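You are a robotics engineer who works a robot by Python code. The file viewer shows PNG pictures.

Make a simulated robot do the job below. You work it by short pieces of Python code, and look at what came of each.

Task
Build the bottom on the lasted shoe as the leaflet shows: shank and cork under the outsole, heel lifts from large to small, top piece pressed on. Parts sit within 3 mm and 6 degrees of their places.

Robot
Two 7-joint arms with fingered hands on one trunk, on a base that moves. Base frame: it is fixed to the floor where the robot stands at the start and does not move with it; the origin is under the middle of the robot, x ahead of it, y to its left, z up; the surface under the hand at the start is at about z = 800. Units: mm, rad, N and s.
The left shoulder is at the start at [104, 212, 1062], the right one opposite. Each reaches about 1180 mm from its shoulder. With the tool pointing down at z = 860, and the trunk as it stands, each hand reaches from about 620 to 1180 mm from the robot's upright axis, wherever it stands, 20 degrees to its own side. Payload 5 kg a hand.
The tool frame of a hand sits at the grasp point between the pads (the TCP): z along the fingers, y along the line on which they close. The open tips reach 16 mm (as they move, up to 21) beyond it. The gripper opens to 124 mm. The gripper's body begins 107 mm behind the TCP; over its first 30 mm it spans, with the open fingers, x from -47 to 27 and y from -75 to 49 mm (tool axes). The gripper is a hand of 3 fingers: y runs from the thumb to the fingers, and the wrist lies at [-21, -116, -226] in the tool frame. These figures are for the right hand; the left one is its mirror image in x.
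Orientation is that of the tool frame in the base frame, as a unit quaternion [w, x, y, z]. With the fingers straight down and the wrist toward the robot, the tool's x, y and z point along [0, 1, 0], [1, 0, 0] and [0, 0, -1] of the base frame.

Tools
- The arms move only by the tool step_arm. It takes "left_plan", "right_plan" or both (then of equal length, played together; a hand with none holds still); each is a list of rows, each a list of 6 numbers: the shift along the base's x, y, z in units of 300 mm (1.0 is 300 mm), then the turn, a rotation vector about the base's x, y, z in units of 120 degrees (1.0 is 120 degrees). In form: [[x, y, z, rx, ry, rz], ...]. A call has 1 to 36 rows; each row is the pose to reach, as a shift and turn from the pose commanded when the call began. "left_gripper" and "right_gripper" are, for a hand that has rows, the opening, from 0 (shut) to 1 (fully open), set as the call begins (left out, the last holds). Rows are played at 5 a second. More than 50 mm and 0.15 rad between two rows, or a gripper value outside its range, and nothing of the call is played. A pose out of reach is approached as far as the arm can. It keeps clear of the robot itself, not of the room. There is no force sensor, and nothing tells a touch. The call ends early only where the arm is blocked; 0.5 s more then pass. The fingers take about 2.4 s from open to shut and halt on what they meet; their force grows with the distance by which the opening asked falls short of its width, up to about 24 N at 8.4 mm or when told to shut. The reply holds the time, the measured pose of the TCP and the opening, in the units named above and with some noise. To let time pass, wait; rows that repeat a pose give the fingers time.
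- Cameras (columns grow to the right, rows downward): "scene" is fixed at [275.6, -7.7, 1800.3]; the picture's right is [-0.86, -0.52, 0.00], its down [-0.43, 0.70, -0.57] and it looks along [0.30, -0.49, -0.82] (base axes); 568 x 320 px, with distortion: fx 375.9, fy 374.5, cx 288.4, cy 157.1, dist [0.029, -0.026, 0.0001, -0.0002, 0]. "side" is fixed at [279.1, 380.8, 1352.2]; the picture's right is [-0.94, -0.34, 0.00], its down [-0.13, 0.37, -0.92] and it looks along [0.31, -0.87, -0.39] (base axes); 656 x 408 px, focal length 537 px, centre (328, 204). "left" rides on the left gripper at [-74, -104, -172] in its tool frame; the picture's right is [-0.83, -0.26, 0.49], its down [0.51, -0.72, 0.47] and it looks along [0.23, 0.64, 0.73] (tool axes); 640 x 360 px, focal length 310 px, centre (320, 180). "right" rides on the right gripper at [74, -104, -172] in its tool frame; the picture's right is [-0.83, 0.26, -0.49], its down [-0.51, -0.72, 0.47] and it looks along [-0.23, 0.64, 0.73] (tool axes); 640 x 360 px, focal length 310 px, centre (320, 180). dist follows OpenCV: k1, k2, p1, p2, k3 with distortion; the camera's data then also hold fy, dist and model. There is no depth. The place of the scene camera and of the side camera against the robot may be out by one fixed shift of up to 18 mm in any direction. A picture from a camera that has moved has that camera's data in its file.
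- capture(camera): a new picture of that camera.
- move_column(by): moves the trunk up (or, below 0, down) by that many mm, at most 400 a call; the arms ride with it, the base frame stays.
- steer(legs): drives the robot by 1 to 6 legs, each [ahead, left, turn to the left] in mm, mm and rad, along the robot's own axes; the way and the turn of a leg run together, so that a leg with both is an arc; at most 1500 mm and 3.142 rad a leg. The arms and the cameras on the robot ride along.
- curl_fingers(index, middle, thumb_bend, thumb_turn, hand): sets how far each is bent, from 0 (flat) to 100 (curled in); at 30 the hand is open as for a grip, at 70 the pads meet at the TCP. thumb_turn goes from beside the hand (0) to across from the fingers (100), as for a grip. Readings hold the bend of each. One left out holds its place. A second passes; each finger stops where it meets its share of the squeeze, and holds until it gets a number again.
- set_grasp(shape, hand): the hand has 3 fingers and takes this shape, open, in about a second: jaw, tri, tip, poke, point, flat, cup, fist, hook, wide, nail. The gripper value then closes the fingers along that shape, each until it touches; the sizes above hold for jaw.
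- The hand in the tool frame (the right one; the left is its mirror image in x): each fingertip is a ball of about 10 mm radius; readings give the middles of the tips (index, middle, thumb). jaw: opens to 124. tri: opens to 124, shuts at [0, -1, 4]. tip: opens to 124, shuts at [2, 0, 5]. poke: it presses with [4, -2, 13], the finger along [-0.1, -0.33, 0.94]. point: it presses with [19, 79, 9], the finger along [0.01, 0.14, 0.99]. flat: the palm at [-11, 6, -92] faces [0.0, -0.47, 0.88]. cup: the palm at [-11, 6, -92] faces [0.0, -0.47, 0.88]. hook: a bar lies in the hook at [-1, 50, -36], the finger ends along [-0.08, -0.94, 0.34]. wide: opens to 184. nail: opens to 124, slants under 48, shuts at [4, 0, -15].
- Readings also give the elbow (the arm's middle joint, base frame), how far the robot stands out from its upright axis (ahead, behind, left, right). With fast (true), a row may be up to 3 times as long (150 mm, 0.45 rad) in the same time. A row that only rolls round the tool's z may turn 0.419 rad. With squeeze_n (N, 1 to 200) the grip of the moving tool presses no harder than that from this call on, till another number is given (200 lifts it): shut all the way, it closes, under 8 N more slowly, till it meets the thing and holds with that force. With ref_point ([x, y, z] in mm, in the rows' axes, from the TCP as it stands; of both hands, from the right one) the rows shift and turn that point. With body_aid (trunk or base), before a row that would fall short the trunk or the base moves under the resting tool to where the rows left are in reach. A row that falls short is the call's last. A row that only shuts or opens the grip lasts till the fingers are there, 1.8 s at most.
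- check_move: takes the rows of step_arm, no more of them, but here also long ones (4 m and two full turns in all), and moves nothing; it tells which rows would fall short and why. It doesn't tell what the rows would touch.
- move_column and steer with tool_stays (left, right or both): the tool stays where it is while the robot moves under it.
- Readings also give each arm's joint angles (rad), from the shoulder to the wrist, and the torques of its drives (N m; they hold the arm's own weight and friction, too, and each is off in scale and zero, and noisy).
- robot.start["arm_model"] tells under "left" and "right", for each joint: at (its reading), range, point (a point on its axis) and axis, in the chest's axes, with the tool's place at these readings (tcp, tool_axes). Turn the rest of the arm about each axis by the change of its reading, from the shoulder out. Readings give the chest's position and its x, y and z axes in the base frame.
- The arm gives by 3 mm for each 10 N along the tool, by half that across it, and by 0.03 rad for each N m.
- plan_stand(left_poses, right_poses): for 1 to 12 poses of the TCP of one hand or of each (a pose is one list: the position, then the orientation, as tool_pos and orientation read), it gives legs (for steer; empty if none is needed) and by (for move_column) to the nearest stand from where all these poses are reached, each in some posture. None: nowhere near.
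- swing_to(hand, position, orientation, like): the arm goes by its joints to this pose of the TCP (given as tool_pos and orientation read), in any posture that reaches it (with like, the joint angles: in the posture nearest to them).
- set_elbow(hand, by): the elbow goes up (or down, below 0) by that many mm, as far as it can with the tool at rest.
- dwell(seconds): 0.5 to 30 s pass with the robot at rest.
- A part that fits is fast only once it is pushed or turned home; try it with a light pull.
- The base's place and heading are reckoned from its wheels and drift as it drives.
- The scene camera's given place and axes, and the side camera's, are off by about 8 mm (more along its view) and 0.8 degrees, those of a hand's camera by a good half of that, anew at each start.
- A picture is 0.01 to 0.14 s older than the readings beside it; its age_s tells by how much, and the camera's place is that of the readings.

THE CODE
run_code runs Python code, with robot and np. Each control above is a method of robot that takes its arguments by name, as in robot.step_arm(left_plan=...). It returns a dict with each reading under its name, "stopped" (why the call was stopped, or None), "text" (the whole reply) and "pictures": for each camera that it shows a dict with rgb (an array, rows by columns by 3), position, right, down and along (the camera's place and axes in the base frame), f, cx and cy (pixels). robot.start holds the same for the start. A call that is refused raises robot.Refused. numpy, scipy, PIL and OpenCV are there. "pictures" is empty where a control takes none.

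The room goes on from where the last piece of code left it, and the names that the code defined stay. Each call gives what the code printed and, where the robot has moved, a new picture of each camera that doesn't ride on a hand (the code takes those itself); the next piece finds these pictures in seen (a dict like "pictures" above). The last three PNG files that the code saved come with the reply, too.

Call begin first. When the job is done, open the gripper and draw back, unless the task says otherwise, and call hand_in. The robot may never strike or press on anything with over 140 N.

Request:
begin()

```text
The code runs in /workdir/runs/start0.
time_s: 0.0
left_tool_pos: [829.1, -71.9, 1160.1]
left_orientation: [0.0, 0.707, 0.707, 0.0]
left_opening: 123.4
left_shape: jaw
left_bend: [30.0, 30.0, 30.0, 97.0]
left_fingertips: [[-8.9, 70.5, 4.2], [16.4, 70.0, 4.7], [-0.7, -72.1, 1.4]]
left_joint angles: [2.211, 0.12, -0.791, 1.447, 0.745, -2.011, 0.859]
left_joint torques: [41.61, -5.04, 13.84, 0.08, -1.09, 1.08, 0.62]
left_elbow: [584.5, 243.6, 1081.3]
right_tool_pos: [446.7, -574.9, 1206.3]
right_orientation: [0.0, 0.707, 0.707, 0.0]
right_opening: 123.7
right_shape: jaw
right_bend: [30.0, 30.0, 30.0, 97.0]
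right_fingertips: [[9.3, 71.1, 4.7], [-16.0, 71.9, 4.9], [0.0, -72.4, 1.6]]
right_joint angles: [0.614, 1.491, 1.093, 1.941, 1.663, -1.972, 0.325]
right_joint torques: [10.43, 29.48, 8.64, -0.86, -0.28, 1.5, 0.01]
right_elbow: [117.6, -693.3, 1050.7]
trunk travel left (down, up): [-250.0, 313.0]
robot x, y, heading: [-0.8, 0.6, -0.001]
stands out: [925.0, 300.0, 333.0, 765.0]
chest position: [89.6, -0.3, 1074.0]
chest axes: [[0.7945, 0.0, -0.6072], [0.0, 1.0, 0.0], [0.6072, 0.0, 0.7945]]
at 0 s; pictures: scene, side
```

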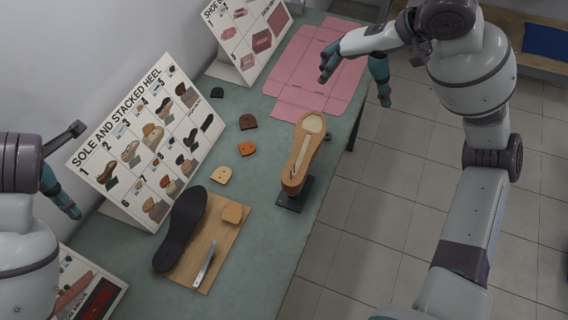

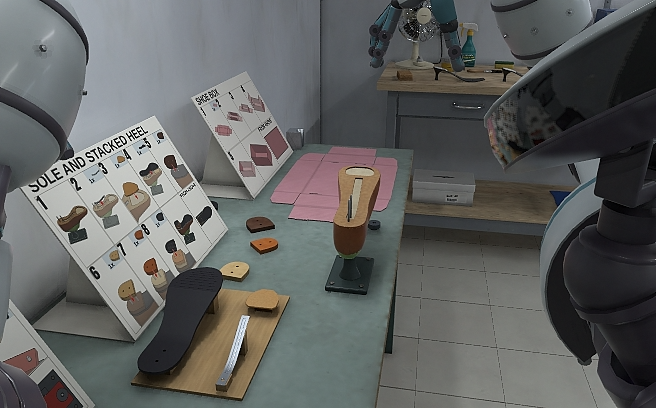

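```python
from PIL import Image
import cv2, json
print({k:v for k,v in robot.start.items() if k not in('pictures','text')})
for c in ['left','right']:
    r=robot.capture(camera=c)
    p=r['pictures'][c]
    print({k:v for k,v in p.items() if k!='rgb'})
    Image.fromarray(p['rgb']).resize((1280,720),Image.LANCZOS).save(c+'.png')
for c in ['scene','side']:
    p=robot.start['pictures'][c]
    print({k:v for k,v in p.items() if k!='rgb'})
p=robot.start['pictures']['scene']
Image.fromarray(p['rgb']).resize((568*3,320*3),Image.LANCZOS).save('scene3.png')
```

```text
{'stopped': None, 'time_s': 0.0, 'left_tool_pos': [829.1, -71.9, 1160.1], 'left_orientation': [0.0, 0.707, 0.707, 0.0], 'left_opening': 123.4, 'left_shape': 'jaw', 'left_bend': [30.0, 30.0, 30.0, 97.0], 'left_fingertips': [[-8.9, 70.5, 4.2], [16.4, 70.0, 4.7], [-0.7, -72.1, 1.4]], 'left_joint angles': [2.211, 0.12, -0.791, 1.447, 0.745, -2.011, 0.859], 'left_joint torques': [41.61, -5.04, 13.84, 0.08, -1.09, 1.08, 0.62], 'left_elbow': [584.5, 243.6, 1081.3], 'right_tool_pos': [446.7, -574.9, 1206.3], 'right_orientation': [0.0, 0.707, 0.707, 0.0], 'right_opening': 123.7, 'right_shape': 'jaw', 'right_bend': [30.0, 30.0, 30.0, 97.0], 'right_fingertips': [[9.3, 71.1, 4.7], [-16.0, 71.9, 4.9], [0.0, -72.4, 1.6]], 'right_joint angles': [0.614, 1.491, 1.093, 1.941, 1.663, -1.972, 0.325], 'right_joint torques': [10.43, 29.48, 8.64, -0.86, -0.28, 1.5, 0.01], 'right_elbow': [117.6, -693.3, 1050.7], 'trunk travel left (down, up)': [-250.0, 313.0], 'robot x, y, heading': [-0.8, 0.6, -0.001], 'stands out': [925.0, 300.0, 333.0, 765.0], 'chest position': [89.6, -0.3, 1074.0], 'chest axes': [[0.7945, 0.0, -0.6072], [0.0, 1.0, 0.0], [0.6072, 0.0, 0.7945]], 'arm_model': {'left': {'at': [2.21046, 0.12025, -0.78976, 1.44635, 0.74473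, -2.0101, 0.858], 'range': [[-1.15192, 2.96706], [-0.40143, 2.56563], [-2.56563, 2.56563], [0.03491, 2.51327], [-2.86234, 2.86234], [-2.00713, 2.00713], [-3.00197, 3.00197]], 'point': [[20.0, 127.9, 0.0], [20.0, 211.7, 0.0], [134.3, 228.9, 85.1], [388.4, 243.8, 305.6], [383.0, 154.5, 420.7], [307.8, -51.1, 626.3], [360.8, -51.1, 611.5]], 'axis': [[0.0, -1.0, 0.0], [-0.597, 0.0, 0.8022], [-0.7964, -0.12, -0.5927], [0.4918, -0.6989, -0.5193], [0.2502, 0.6847, -0.6845], [-0.2037, -0.6539, -0.7286], [-0.9631, 0.0, 0.2692]], 'slides': [False, False, False, False, False, False, False], 'tcp': [536.7, -72.5, 517.4], 'tool_axes': [[0.0, 1.0, -0.0001], [0.7946, 0.0, 0.6071], [0.6071, 0.0, -0.7946]]}, 'right': {'at': [0.61348, 1.48981, 1.09275, 1.94133, 1.66312, -1.97152, 0.32481], 'range': [[-1.15192, 2.96706], [-0.40143, 2.56563], [-2.56563, 2.56563], [0.03491, 2.51327], [-2.86234, 2.86234], [-2.00713, 2.00713], [-3.00197, 3.00197]], 'point': [[20.0, -128.0, 0.0], [20.0, -211.7, 0.0], [26.7, -354.8, -9.5], [37.5, -691.2, 3.9], [17.4, -683.9, 148.1], [-25.0, -595.6, 432.0], [27.9, -595.6, 417.2]], 'axis': [[0.0, -1.0, 0.0], [-0.8176, 0.0, -0.5757], [0.0465, -0.9967, -0.0661], [-0.99, -0.0372, -0.1362], [-0.1411, 0.294, 0.9453], [0.0864, -0.9476, 0.3076], [0.9631, 0.0005, -0.269]], 'slides': [False, False, False, False, False, False, False], 'tcp': [203.9, -574.2, 323.1], 'tool_axes': [[-0.0006, 1.0, -0.0002], [0.7945, 0.0006, 0.6073], [0.6073, 0.0002, -0.7945]]}}}
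{'position': array([ 725.2, -145.4, 1331.2]), 'right': array([-0.2612, -0.8304, -0.4921]), 'down': array([-0.7212,  0.5067, -0.4722]), 'along': array([ 0.6416,  0.2316, -0.7312]), 'f': 309.9, 'cx': 320.0, 'cy': 180.0, 'age_s': 0.022}
{'position': array([ 342.6, -499.9, 1377.5]), 'right': array([ 0.2631, -0.8296,  0.4926]), 'down': array([-0.7223, -0.5078, -0.4694]), 'along': array([ 0.6396, -0.2323, -0.7328]), 'f': 309.9, 'cx': 320.0, 'cy': 180.0, 'age_s': 0.024}
{'position': array([ 275.6,   -7.7, 1800.3]), 'right': array([-0.8552, -0.5183,  0.    ]), 'down': array([-0.4251,  0.7014, -0.5721]), 'along': array([ 0.2966, -0.4893, -0.8202]), 'f': 375.9, 'cx': 288.4, 'cy': 157.1, 'fy': 374.5, 'dist': array([ 0.029 , -0.026 ,  0.0001, -0.0002,  0.    ]), 'model': 'radial', 'age_s': 0.024}
{'position': array([ 279.1,  380.8, 1352.2]), 'right': array([-0.9419, -0.336 ,  0.    ]), 'down': array([-0.131 ,  0.3674, -0.9208]), 'along': array([ 0.3094, -0.8673, -0.39  ]), 'f': 537.0, 'cx': 328.0, 'cy': 204.0, 'age_s': 0.015}
at 0 s; pictures: left.png, right.png, scene3.png
```

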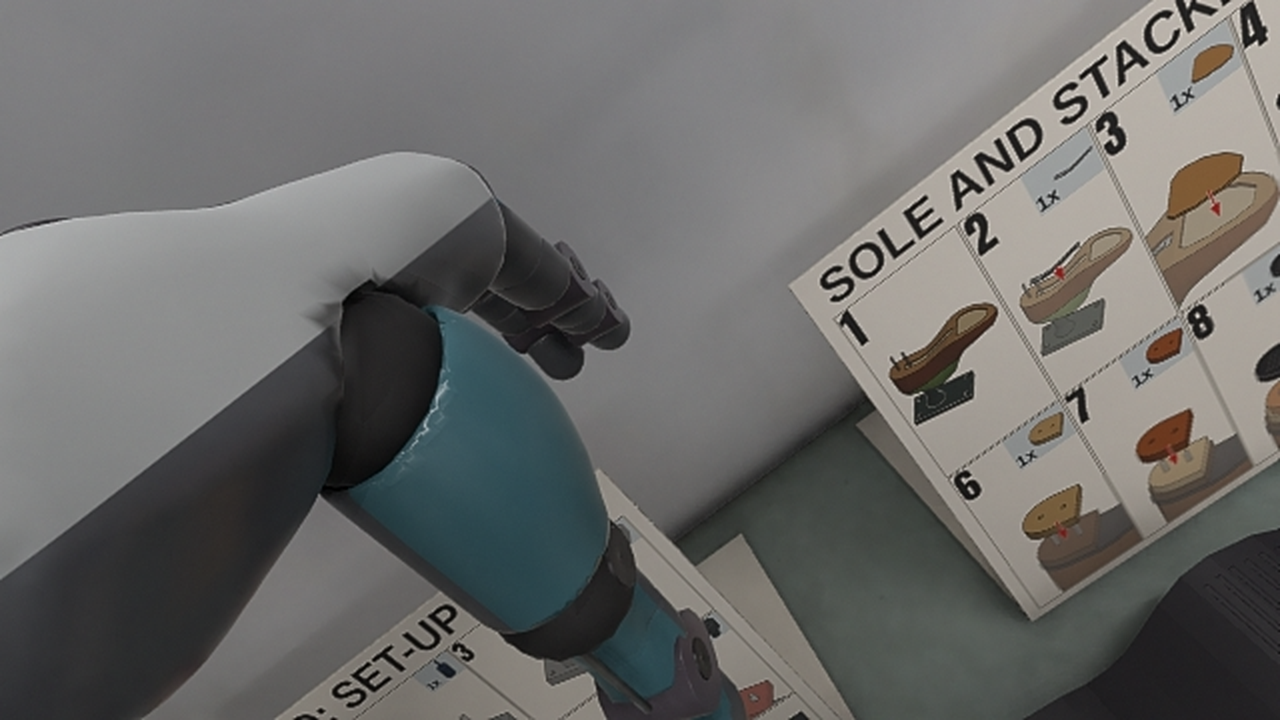

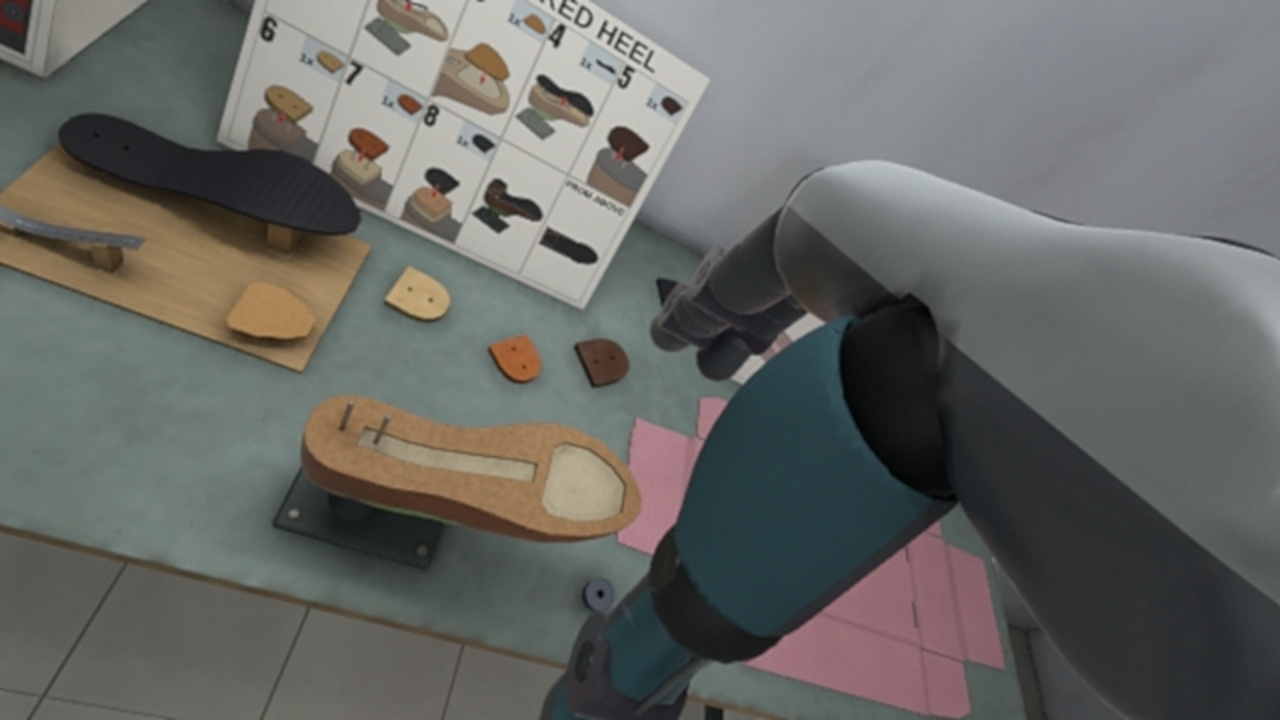

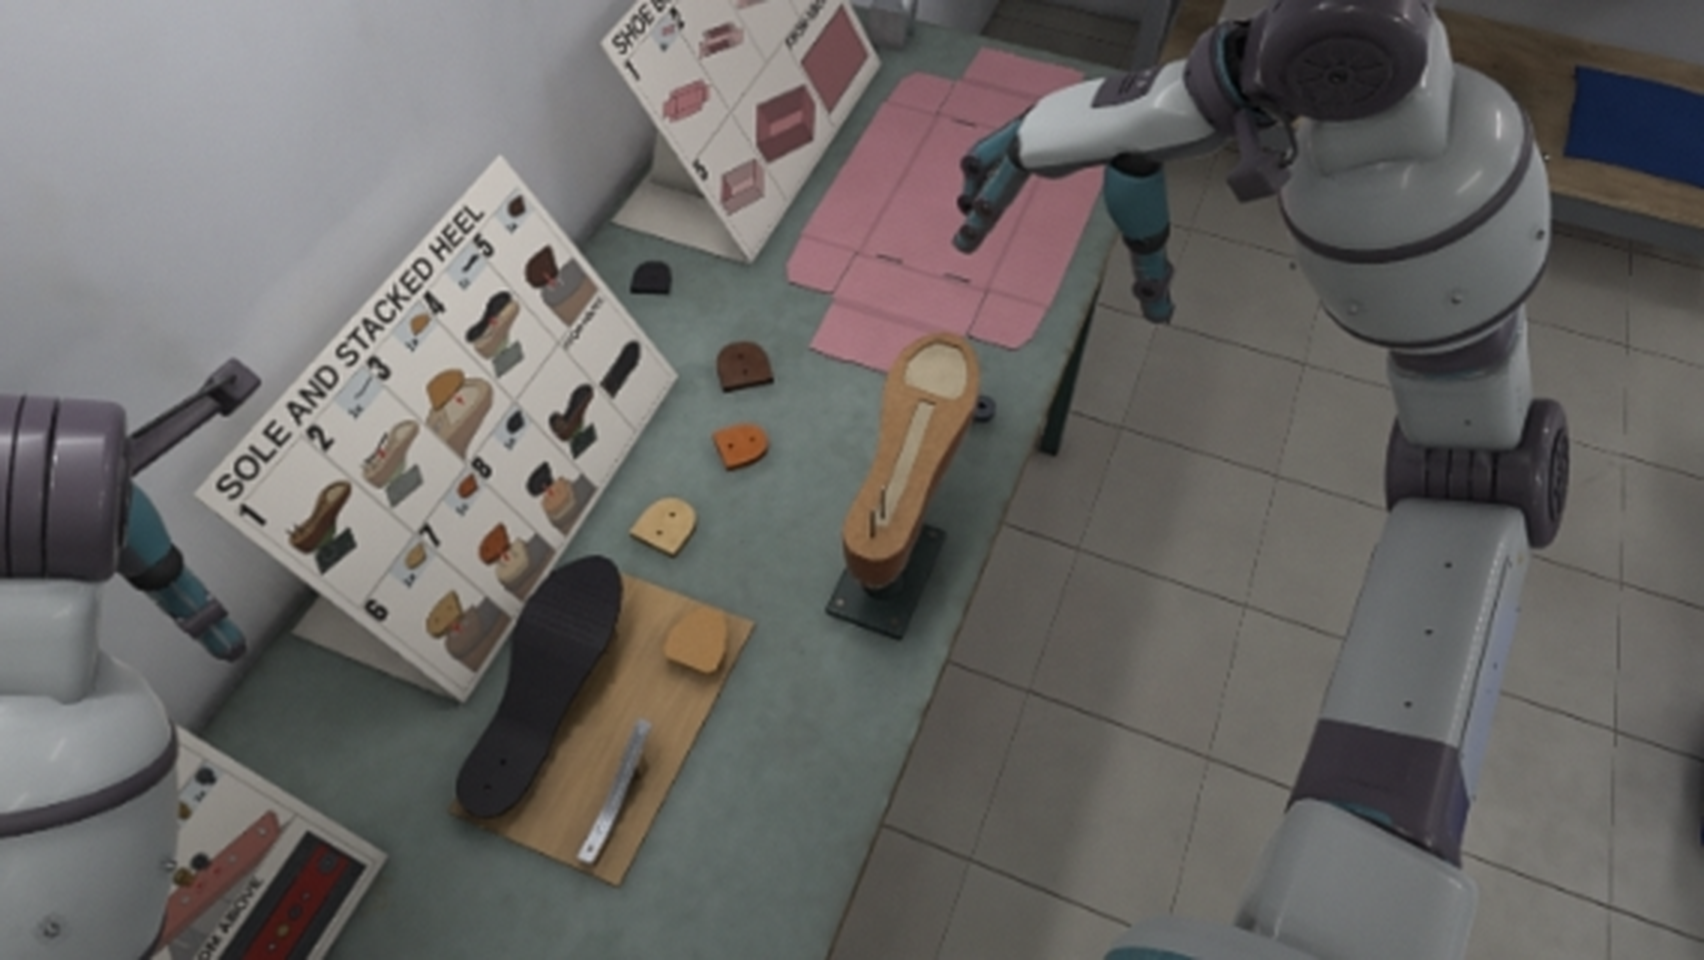

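```python
from scipy.spatial.transform import Rotation as Rot
np.set_printoptions(precision=2,suppress=True,linewidth=160)
def ray(p,u,v):
    fx=p['f'];fy=p.get('fy',fx)
    x=(u-p['cx'])/fx;y=(v-p['cy'])/fy
    if 'dist' in p and p['dist'] is not None:
        K=np.array([[fx,0,p['cx']],[0,fy,p['cy']],[0,0,1.]])
        x,y=cv2.undistortPoints(np.array([[[u,v]]],float),K,np.array(p['dist'],float))[0,0]
    d=np.array(p['along'])+x*np.array(p['right'])+y*np.array(p['down'])
    return np.array(p['position'],float),d/np.linalg.norm(d)
def onz(p,u,v,z):
    o,d=ray(p,u,v);return o+d*(z-o[2])/d[2]
def proj(p,X):
    X=np.asarray(X,float);d=X-np.array(p['position'])
    zc=d@np.array(p['along']);x=d@np.array(p['right'])/zc;y=d@np.array(p['down'])/zc
    if 'dist' in p and p['dist'] is not None:
        k1,k2,p1,p2,k3=p['dist'];r2=x*x+y*y;s=1+k1*r2+k2*r2*r2+k3*r2**3
        x,y=x*s+2*p1*x*y+p2*(r2+2*x*x),y*s+p1*(r2+2*y*y)+2*p2*x*y
    return np.stack([p['cx']+p['f']*x,p['cy']+p.get('fy',p['f'])*y],-1)
def tri(obs):
    A=np.zeros((3,3));b=np.zeros(3);rs=[]
    for p,u,v in obs:
        o,d=ray(p,u,v);M=np.eye(3)-np.outer(d,d);A+=M;b+=M@o;rs.append((o,M))
    X=np.linalg.solve(A,b)
    return X,[round(float(np.linalg.norm(M@(X-o))),2) for o,M in rs]
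def crop(p,box,s,name,grid=0):
    im=Image.fromarray(p['rgb'] if isinstance(p,dict) else p).crop(box)
    im=im.resize((im.width*s,im.height*s),Image.BICUBIC)
    im.save(name);return im
S0=robot.start['pictures']['scene'];D0=robot.start['pictures']['side']
R0=robot.capture(camera='right')['pictures']['right']
for n,a,b,c in [('tan',(664/3,525/3),(235,269),(418/2,293/2)),('orange',(741/3,444/3),(264,243),(516/2,357/2)),('brown',(744/3,363/3),(260,223),(602/2,360/2)),('cork',(697/3,640/3),(262,298),(271/2,310/2)),('cavity',(936/3,370/3),(360,172),(585/2,482/2))]:
    print(n,tri([(S0,*a),(D0,*b),(R0,*c)]),tri([(S0,*a),(D0,*b)]))
print('top',onz(S0,651/3,277/3,805))
for n,a in [('sole heel',(490,785)),('sole toe',(590,570)),('shank heel',(590,855)),('shank toe',(643,725))]:
    print(n,onz(S0,a[0]/3,a[1]/3,825))
for a in [(462,700),(677,377),(905,630),(945,530),(830,960),(1100,270)]: print(a,onz(S0,a[0]/3,a[1]/3,800))
crop(D0,(0,100,420,408),4,'side4.png')
```

```text
tan (array([ 759.18, -423.53,  822.78]), [9.83, 1.77, 11.28]) (array([ 766.3 , -427.89,  822.22]), [3.88, 3.88])
orange (array([ 753.15, -546.39,  821.62]), [9.25, 3.52, 12.34]) (array([ 762.53, -555.14,  818.23]), [1.5, 1.5])
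brown (array([ 812.1 , -639.06,  821.18]), [12.66, 0.23, 12.6]) (array([ 824.54, -654.41,  813.89]), [4.39, 4.39])
cork (array([ 652.53, -332.9 ,  833.9 ]), [6.93, 3.91, 10.74]) (array([ 658.54, -335.27,  834.1 ]), [1.21, 1.21])
cavity (array([ 566.63, -622.05,  983.2 ]), [8.76, 0.7, 8.59]) (array([ 573.19, -633.13,  978.83]), [2.89, 2.89])
top [1009.71 -714.23  805.  ]
sole heel [ 735.41 -129.98  825.  ]
sole toe [ 799.6  -345.64  825.  ]
shank heel [ 621.44 -127.77  825.  ]
shank toe [ 654.72 -243.5   825.  ]
(462, 700) [ 825.76 -181.49  800.  ]
(677, 377) [ 890.65 -605.77  800.  ]
(905, 630) [ 504.78 -461.32  800.  ]
(945, 530) [ 527.28 -583.5   800.  ]
(830, 960) [ 405.89 -166.51  800.  ]
(1100, 270) [  547.16 -1014.36   800.  ]
at 0 s; pictures: side4.png
```

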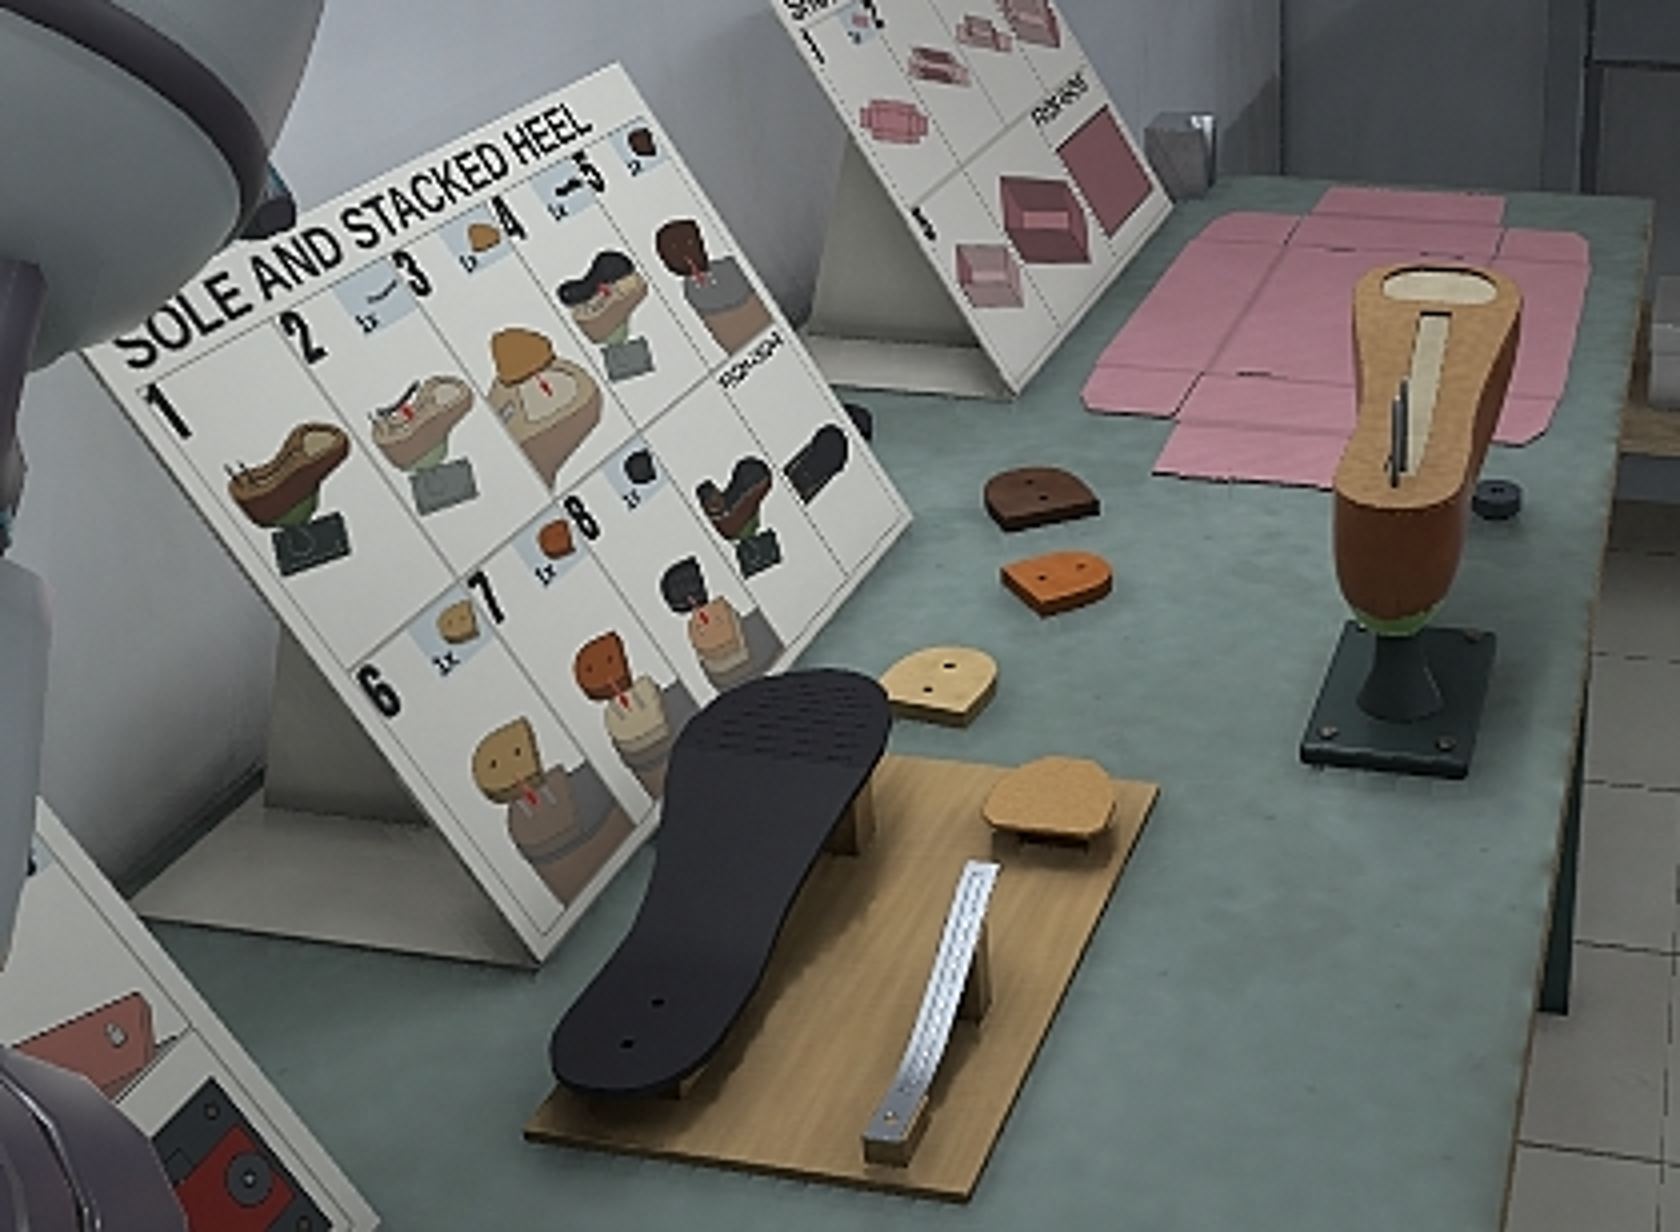

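```python
r=robot.capture(camera='right');print(r.keys());print(r['text'][:600])
P=[];Q=[];C=[]
for i in range(8):
    r=robot.capture(camera='right')
    print(r.get('time_s'),r.get('right_tool_pos'),r.get('right_orientation'),r['pictures']['right']['position'],np.round(r['pictures']['right']['along'],4).tolist())
r=robot.dwell(seconds=0.5);print(r['text'])
print(robot.check_move(right_plan=[[0.3,0.3,-0.3,0,0,0]]))
```

```text
dict_keys(['stopped', 'text', 'taken', 'pictures'])
taken
None None None [ 342.6 -499.9 1377.5] [0.6396, -0.2323, -0.7328]
None None None [ 342.6 -499.9 1377.5] [0.6396, -0.2323, -0.7328]
None None None [ 342.6 -499.9 1377.5] [0.6396, -0.2323, -0.7328]
None None None [ 342.6 -499.9 1377.5] [0.6396, -0.2323, -0.7328]
None None None [ 342.6 -499.9 1377.5] [0.6396, -0.2323, -0.7328]
None None None [ 342.6 -499.9 1377.5] [0.6396, -0.2323, -0.7328]
None None None [ 342.6 -499.9 1377.5] [0.6396, -0.2323, -0.7328]
None None None [ 342.6 -499.9 1377.5] [0.6396, -0.2323, -0.7328]
time_s: 0.5
left_tool_pos: [829.0, -71.9, 1160.2]
left_orientation: [0.0, 0.707, 0.707, 0.0]
left_opening: 123.4
left_shape: jaw
left_bend: [30.0, 30.0, 30.0, 97.0]
left_fingertips: [[-8.9, 70.5, 4.2], [16.4, 70.0, 4.7], [-0.7, -72.1, 1.4]]
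left_joint angles: [2.211, 0.12, -0.789, 1.447, 0.745, -2.011, 0.859]
left_joint torques: [42.98, -5.24, 13.79, 0.11, -0.97, 1.23, 0.69]
left_elbow: [584.5, 243.6, 1081.3]
right_tool_pos: [446.8, -575.0, 1206.2]
right_orientation: [0.0, 0.707, 0.707, 0.0]
right_opening: 123.8
right_shape: jaw
right_bend: [30.0, 30.0, 30.0, 97.0]
right_fingertips: [[9.3, 71.1, 4.7], [-16.0, 71.9, 4.9], [0.0, -72.4, 1.6]]
right_joint angles: [0.613, 1.491, 1.093, 1.941, 1.663, -1.972, 0.325]
right_joint torques: [9.83, 29.42, 8.01, -1.76, -0.29, 1.52, 0.16]
right_elbow: [117.6, -693.3, 1050.7]
trunk travel left (down, up): [-250.0, 313.0]
robot x, y, heading: [-0.8, 0.6, -0.001]
stands out: [925.0, 300.0, 333.0, 765.0]
chest position: [89.6, -0.3, 1074.0]
chest axes: [[0.7945, 0.0, -0.6072], [0.0, 1.0, 0.0], [0.6072, 0.0, 0.7945]]
{'stopped': None, 'text': 'every row is in reach\nright fingertips at the last pose, as now bent (base frame): [[608.0, -475.0, 1113.0], [609.0, -500.0, 1112.0], [465.0, -484.0, 1115.0]]', 'every row is in reach': '', 'right fingertips at the last pose, as now bent (base frame)': [[608.0, -475.0, 1113.0], [609.0, -500.0, 1112.0], [465.0, -484.0, 1115.0]], 'pictures': {}}
at 1 s; pictures: scene, side
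```

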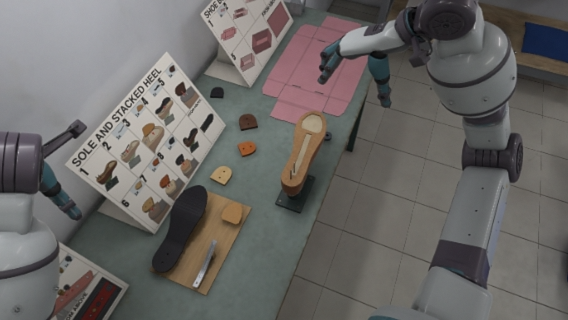

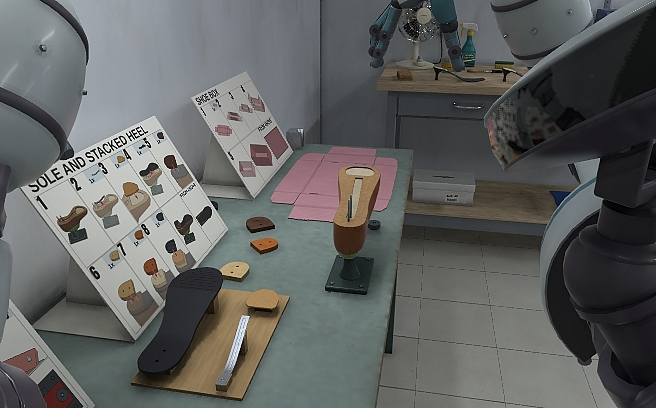

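```python
import pickle
Rdn=np.array([[0,1,0],[1,0,0],[0,0,-1.]])
def q2R(q): return Rot.from_quat([q[1],q[2],q[3],q[0]]).as_matrix()
def R2q(R):
    q=Rot.from_matrix(R).as_quat();return [float(q[3]),float(q[0]),float(q[1]),float(q[2])]
def rv(ax,deg): 
    ax=np.array(ax,float);return Rot.from_rotvec(ax/np.linalg.norm(ax)*np.radians(deg)).as_matrix()
def ori(yaw,pitch=0,roll=0):
    # pitch>0: fingers tip forward (away from wrist); roll>0: about the heading axis
    return rv([0,0,1],yaw)@rv([1,0,0],roll)@rv([0,1,0],-pitch)@Rdn
ST={'r':r}
def upd(r):
    if 'right_tool_pos' in r: ST['r']=r
    if r.get('stopped'): print('STOPPED:',r['stopped'])
    return r
def pose(h='right'):
    r=ST['r'];return np.array(r[h+'_tool_pos'],float),q2R(r[h+'_orientation'])
def rows_to(p0,R0,p1,R1,step=40,rstep=0.12,nmin=1):
    dp=np.array(p1,float)-p0;w=Rot.from_matrix(R1@R0.T).as_rotvec()
    n=int(max(nmin,np.ceil(np.linalg.norm(dp)/step),np.ceil(np.linalg.norm(w)/rstep)))
    return [list(map(float,np.r_[dp*k/n/300,w*k/n/np.radians(120)])) for k in range(1,n+1)]
def show(h='right'):
    r=ST['r'];p,R=pose(h)
    e=Rot.from_matrix(R@Rdn.T).as_euler('ZXY',degrees=True)
    print(h,'t',r['time_s'],'pos',p,'yaw,roll,pitch',np.array([e[0],e[1],-e[2]]),'open',r[h+'_opening'],'q',r[h+'_joint angles'],'elb',r[h+'_elbow'])
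def chk(p1,R1=None,h='right'):
    p0,R0=pose(h);R1=R0 if R1 is None else R1
    return robot.check_move(**{h+'_plan':rows_to(p0,R0,p1,R1,step=50,rstep=0.15)[:36]})['text']
def go(p1,R1=None,h='right',step=40,rstep=0.12,grip=None,quiet=False,nmin=1,**kw):
    p0,R0=pose(h);R1=R0 if R1 is None else R1
    rows=rows_to(p0,R0,p1,R1,step,rstep,nmin)
    assert len(rows)<=36,len(rows)
    a={h+'_plan':rows};a.update(kw)
    if grip is not None:a[h+'_gripper']=grip
    r=upd(robot.step_arm(**a))
    if not quiet: show(h)
    return r
def rel(d,w=(0,0,0),h='right',n=None,step=20,grip=None,quiet=False,**kw):
    d=np.array(d,float);w=np.radians(np.array(w,float))
    if n is None:n=int(max(1,np.ceil(np.linalg.norm(d)/step),np.ceil(np.linalg.norm(w)/0.1)))
    rows=[list(map(float,np.r_[d*k/n/300,w*k/n/np.radians(120)])) for k in range(1,n+1)]
    a={h+'_plan':rows};a.update(kw)
    if grip is not None:a[h+'_gripper']=grip
    r=upd(robot.step_arm(**a))
    if not quiet: show(h)
    return r
PIC={}
def cap(name,c='right',s=2,save=True):
    p=dict(robot.capture(camera=c)['pictures'][c]);p['cam']=c
    if c in('left','right'): p['tp'],p['tR']=pose(c)
    p['read']={k:v for k,v in ST['r'].items() if k not in('pictures','text')}
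    PIC[name]=p
    if save: Image.fromarray(p['rgb']).resize((p['rgb'].shape[1]*s,p['rgb'].shape[0]*s),Image.BICUBIC).save(name+'.png')
    return p
print(chk([800,200,1180],h='left'))
for pp,RR in [([760,-480,1120],ori(0,25)),([700,-450,1120],ori(10,0)),([550,-550,1000],ori(10,0)),([1000,-714,810],ori(-20,0))]:
    print(chk(pp,RR))
```

```text
every row is in reach
left fingertips at the last pose, as now bent (base frame): [[871.0, 190.0, 1175.0], [871.0, 215.0, 1174.0], [728.0, 199.0, 1177.0]]
every row is in reach
right fingertips at the last pose, as now bent (base frame): [[826.0, -470.0, 1147.0], [827.0, -495.0, 1146.0], [696.0, -479.0, 1088.0]]
every row is in reach
right fingertips at the last pose, as now bent (base frame): [[768.0, -428.0, 1116.0], [774.0, -452.0, 1115.0], [629.0, -462.0, 1118.0]]
every row is in reach
right fingertips at the last pose, as now bent (base frame): [[618.0, -528.0, 996.0], [624.0, -552.0, 995.0], [479.0, -562.0, 998.0]]
every row is in reach
right fingertips at the last pose, as now bent (base frame): [[1070.0, -729.0, 806.0], [1062.0, -753.0, 805.0], [932.0, -689.0, 808.0]]
at 1 s; pictures: scene, side
```

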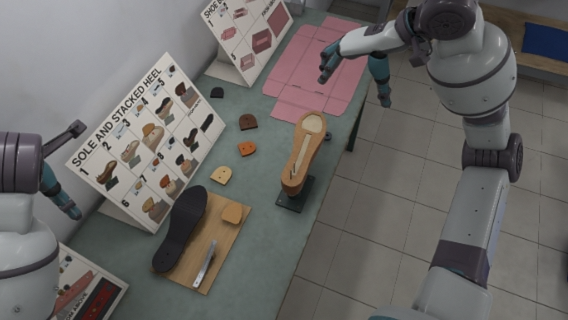

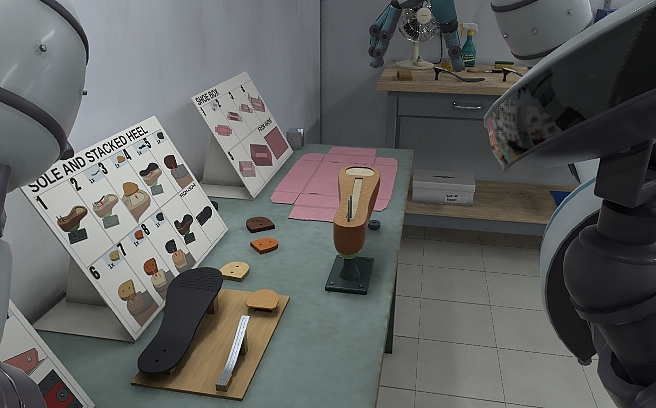

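```python
go([800,150,1200],h='left')
go([760,-540,1130],ori(10,8))
cap('a1')
go([780,-560,1040],ori(10,8))
cap('a2')
```

```text
left t 2.4 pos [ 801.   147.9 1196.6] yaw,roll,pitch [-0.16  0.   -0.  ] open 123.4 q [2.461, 0.642, -1.08, 1.618, 1.244, -1.805, 0.855] elb [497.1, 474.8, 1162.0]
right t 5.3 pos [ 758.1 -538.  1131.6] yaw,roll,pitch [10.16 -0.06  7.97] open 123.9 q [0.176, 1.881, 0.831, 1.593, 1.798, -1.098, 0.089] elb [205.3, -658.5, 1195.7]
right t 6.6 pos [ 783.9 -558.1 1037.9] yaw,roll,pitch [10.16 -0.06  7.97] open 123.9 q [0.079, 1.843, 0.768, 1.6, 1.768, -0.946, 0.052] elb [212.4, -663.6, 1169.3]
at 7 s; pictures: scene, side, a1.png, a2.png
```

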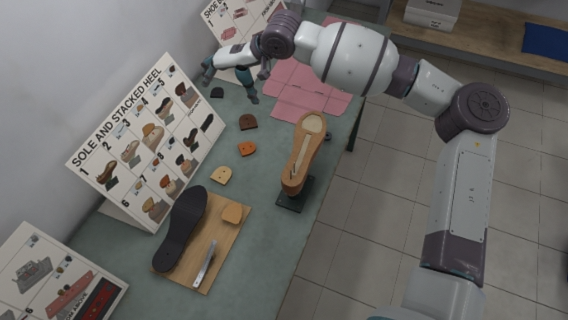

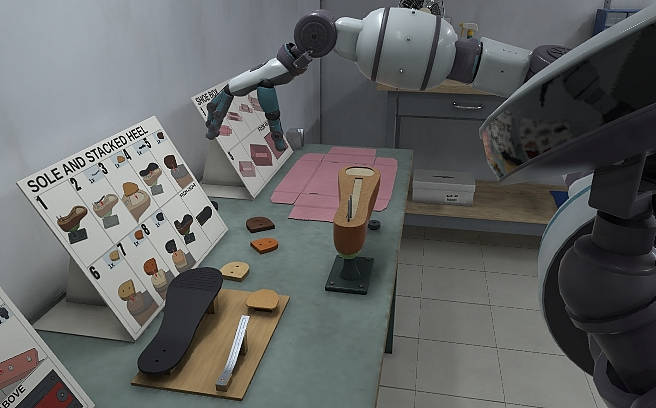

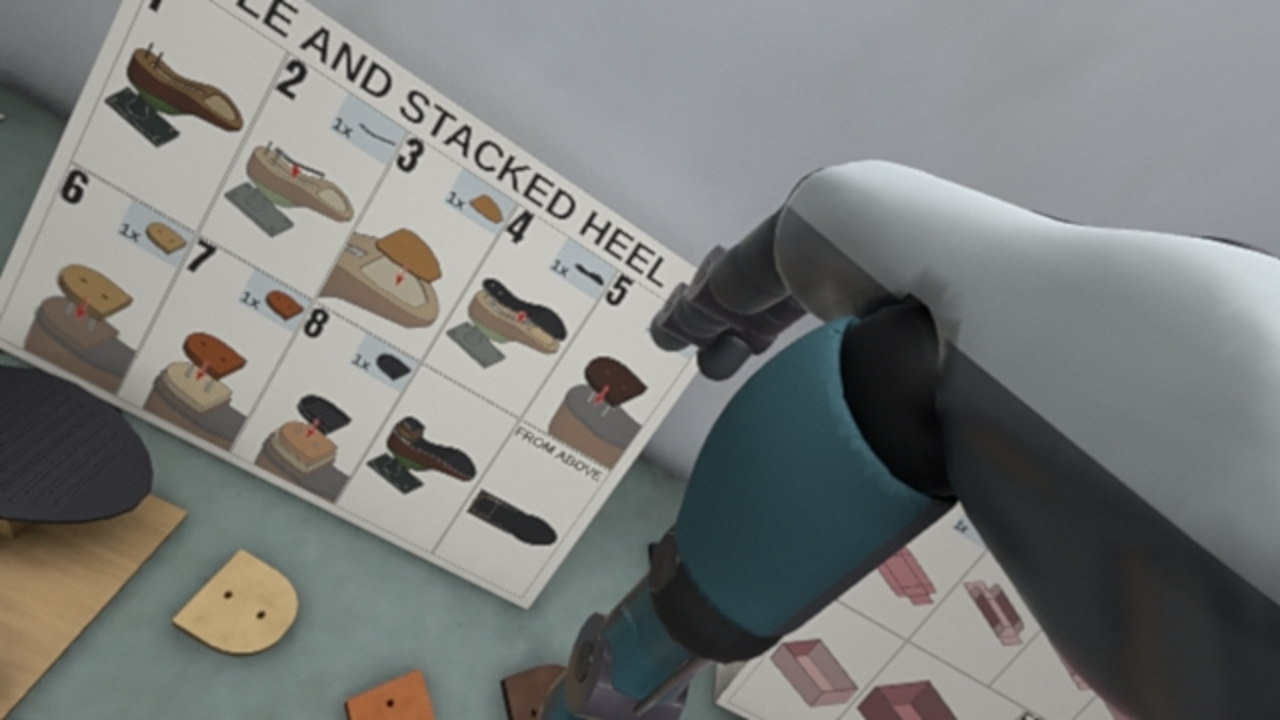

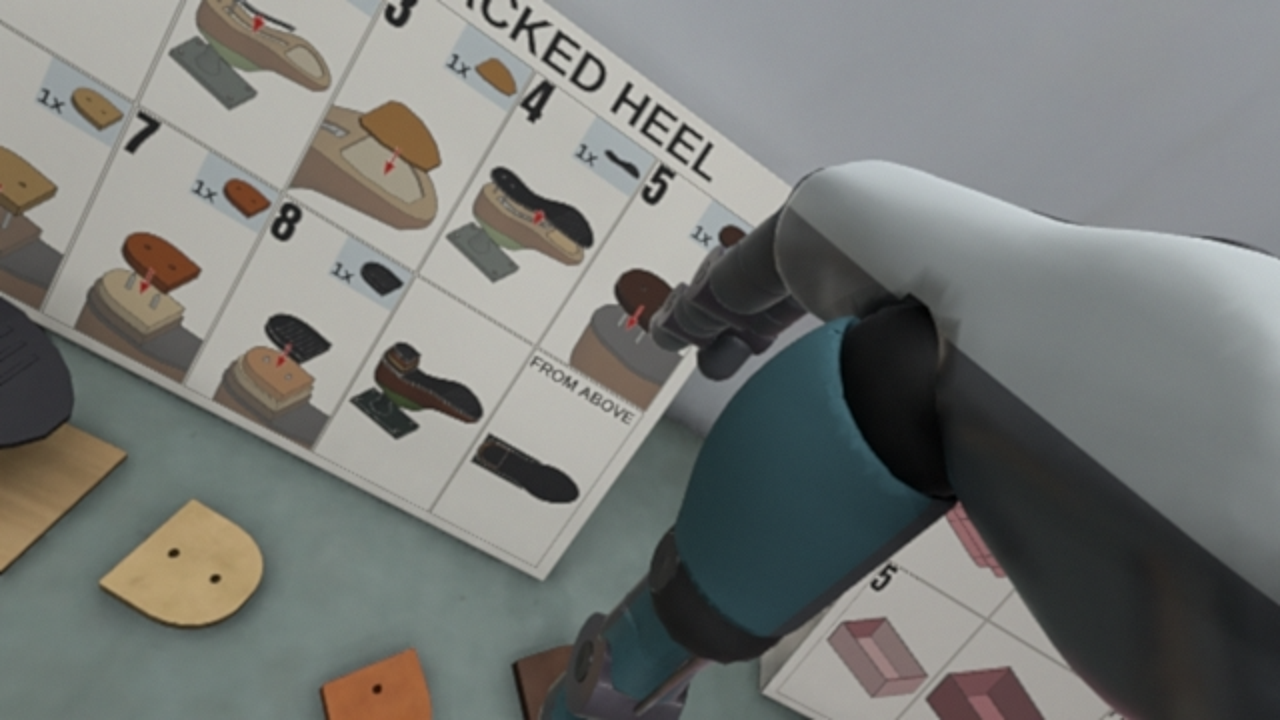

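```python
for i in range(3):
    upd(robot.dwell(seconds=0.5));show()
cap('a2b',save=False)
crop(PIC['a2b'],(20,0,340,300),4,'z1.png')
crop(PIC['a1'],(0,0,240,220),5,'z2.png')
```

```text
right t 7.1 pos [ 783.9 -558.3 1037.7] yaw,roll,pitch [ 9.59 -0.    7.81] open 123.9 q [0.082, 1.843, 0.766, 1.604, 1.758, -0.946, 0.066] elb [212.4, -663.6, 1169.3]
right t 7.6 pos [ 784.  -558.2 1037.8] yaw,roll,pitch [ 9.68 -0.02  7.98] open 123.9 q [0.082, 1.843, 0.766, 1.606, 1.758, -0.946, 0.066] elb [212.4, -663.6, 1169.3]
right t 8.1 pos [ 784.  -558.2 1037.8] yaw,roll,pitch [ 9.59 -0.    7.81] open 123.9 q [0.082, 1.843, 0.766, 1.604, 1.758, -0.946, 0.066] elb [211.2, -668.8, 1167.6]
at 8 s; pictures: scene, side, z1.png, z2.png
```

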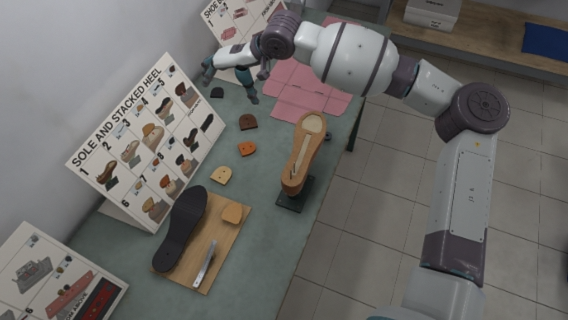

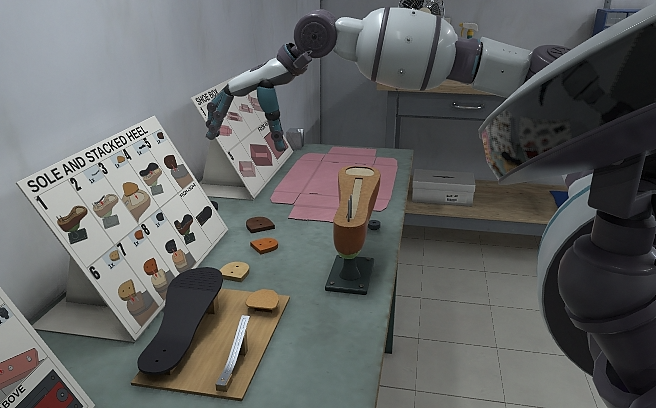

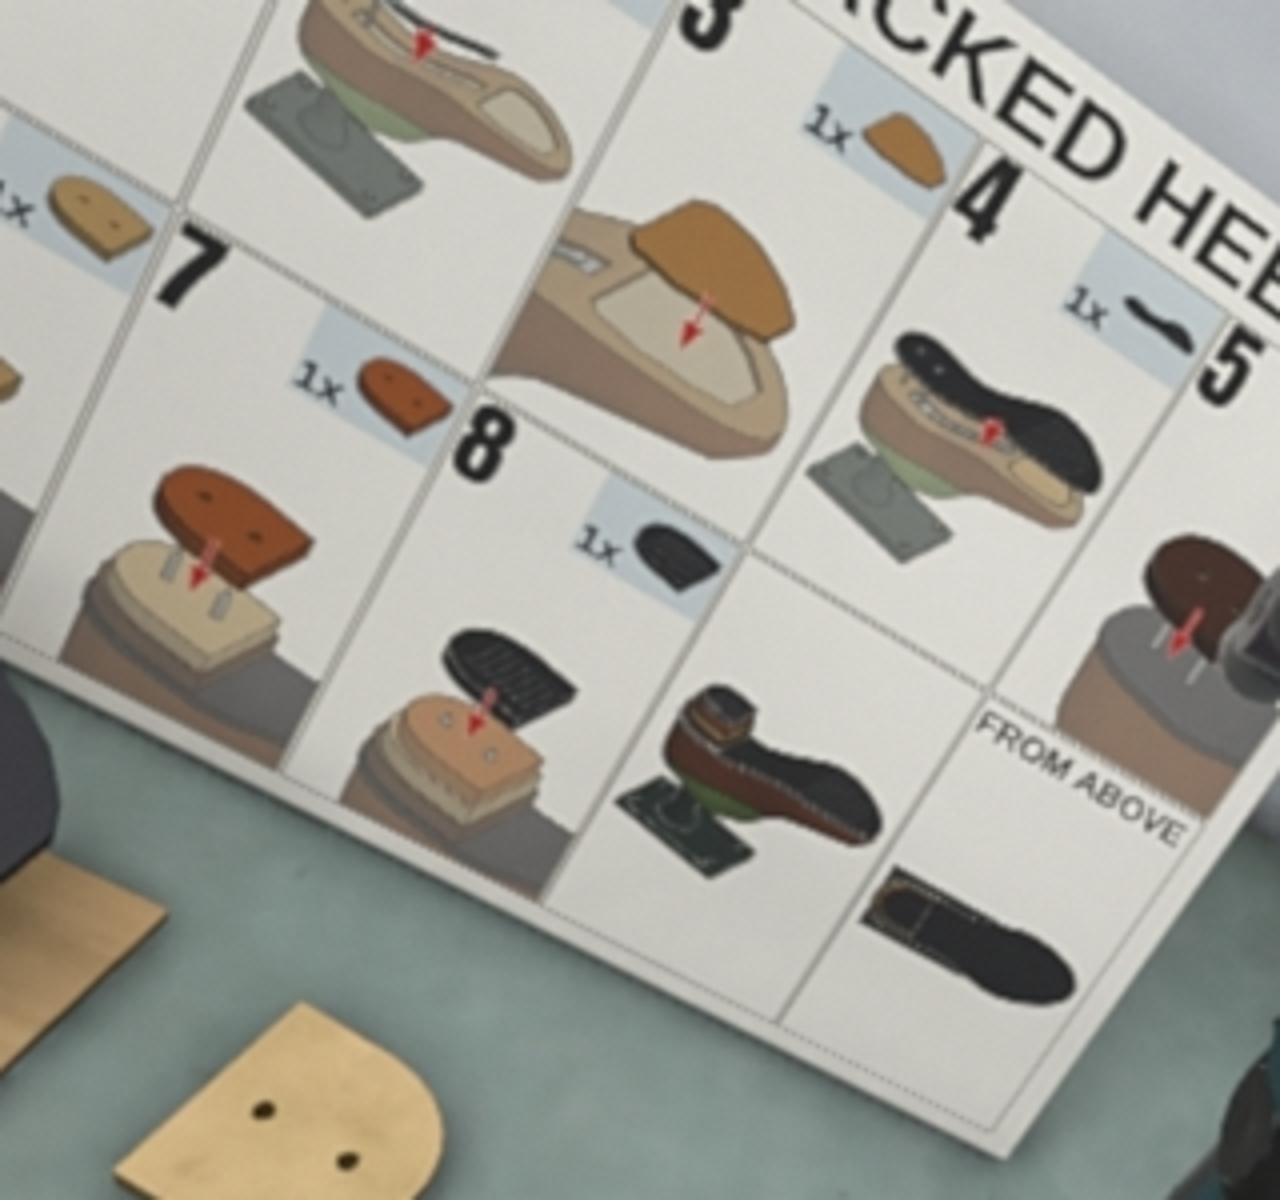

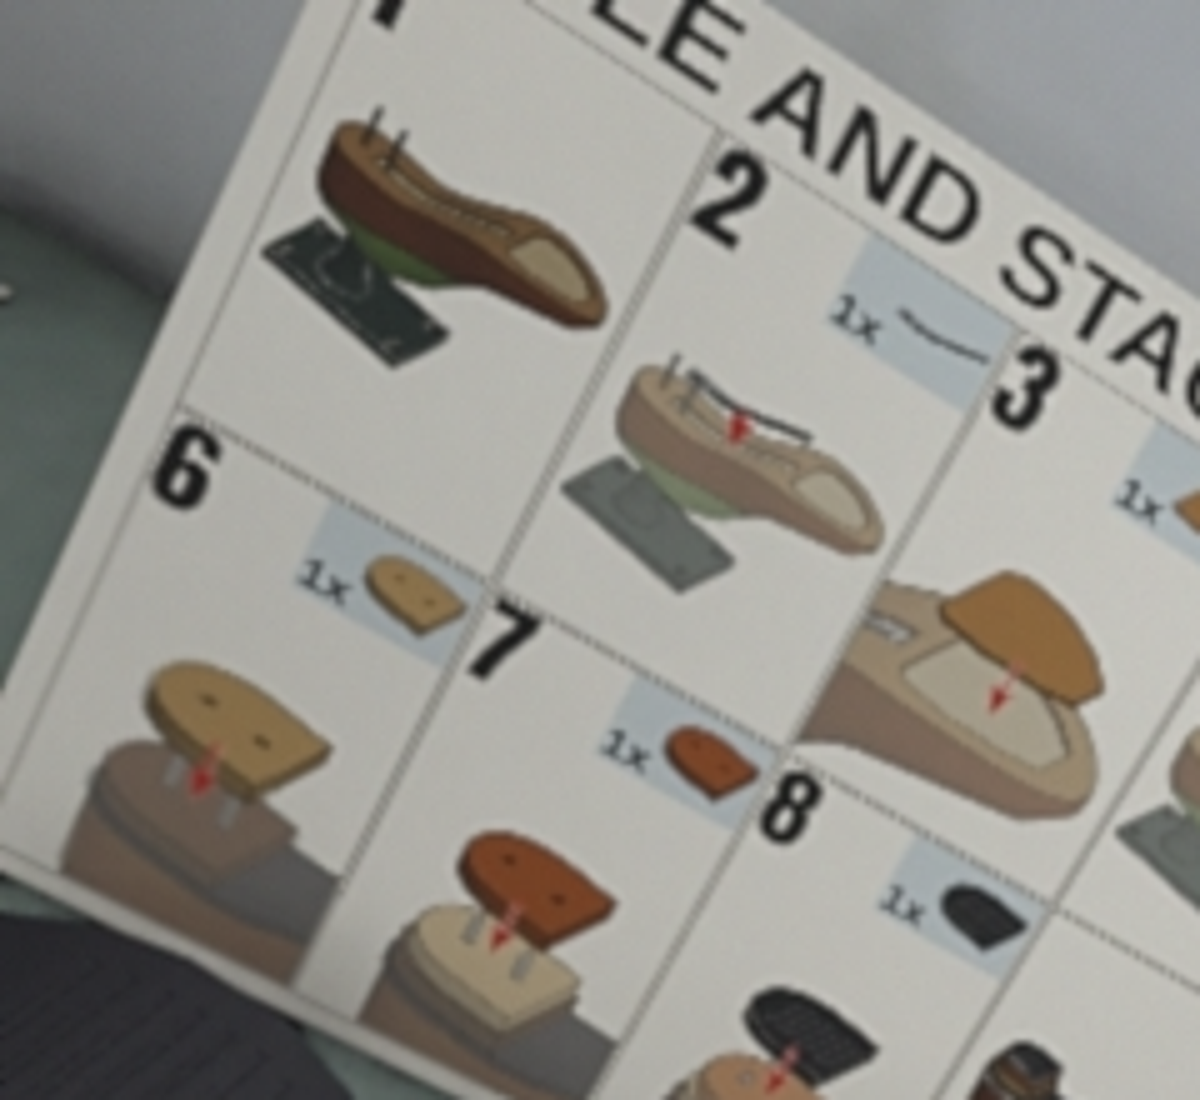

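```python
def settle(t=0.5): return upd(robot.dwell(seconds=t))
views=[('c1',[720,-600,1040],ori(10,-5)),('c2',[760,-640,1040],ori(-20,-10)),('c3',[720,-560,1060],ori(45,-10)),('c4',[700,-520,1060],ori(10,-20,10))]
for n,p_,R_ in views:
    t=chk(p_,R_);print(n,t.split('\n')[0])
    if 'every row' in t:
        go(p_,R_,quiet=True);settle(0.7);show();cap(n,save=False)
def sheet(names,fn,cols=2,s=1):
    ims=[PIC[n]['rgb'] for n in names]
    while len(ims)%cols: ims.append(np.zeros_like(ims[0]))
    im=np.vstack([np.hstack(ims[i:i+cols]) for i in range(0,len(ims),cols)])
    Image.fromarray(im).resize((int(im.shape[1]*s),int(im.shape[0]*s)),Image.BICUBIC).save(fn)
sheet([n for n,_,_ in views if n in PIC],'sh.png',s=1.3)
```

```text
c1 every row is in reach
right t 10.3 pos [ 714.2 -606.2 1041.7] yaw,roll,pitch [10.08 -0.22 -4.9 ] open 123.6 q [0.169, 1.815, 0.742, 1.546, 1.801, -1.248, -0.033] elb [194.3, -671.9, 1167.5]
c2 every row is in reach
right t 12.3 pos [ 763.6 -638.2 1040.2] yaw,roll,pitch [-19.8    0.27  -9.77] open 123.6 q [0.073, 1.981, 0.696, 1.4, 1.693, -1.264, 0.464] elb [246.3, -641.1, 1216.4]
c3 every row is in reach
right t 15.5 pos [ 718.9 -560.5 1058.8] yaw,roll,pitch [44.79  0.07 -9.97] open 123.6 q [-0.007, 1.95, 0.869, 1.398, 2.126, -1.401, -0.653] elb [248.7, -649.3, 1200.6]
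c4 every row is in reach
right t 17.9 pos [ 700.4 -520.  1059.9] yaw,roll,pitch [ 10.4    9.88 -20.21] open 123.6 q [0.058, 1.986, 0.785, 1.471, 2.059, -1.442, 0.044] elb [248.9, -639.7, 1219.6]
at 18 s; pictures: scene, side, sh.png
```

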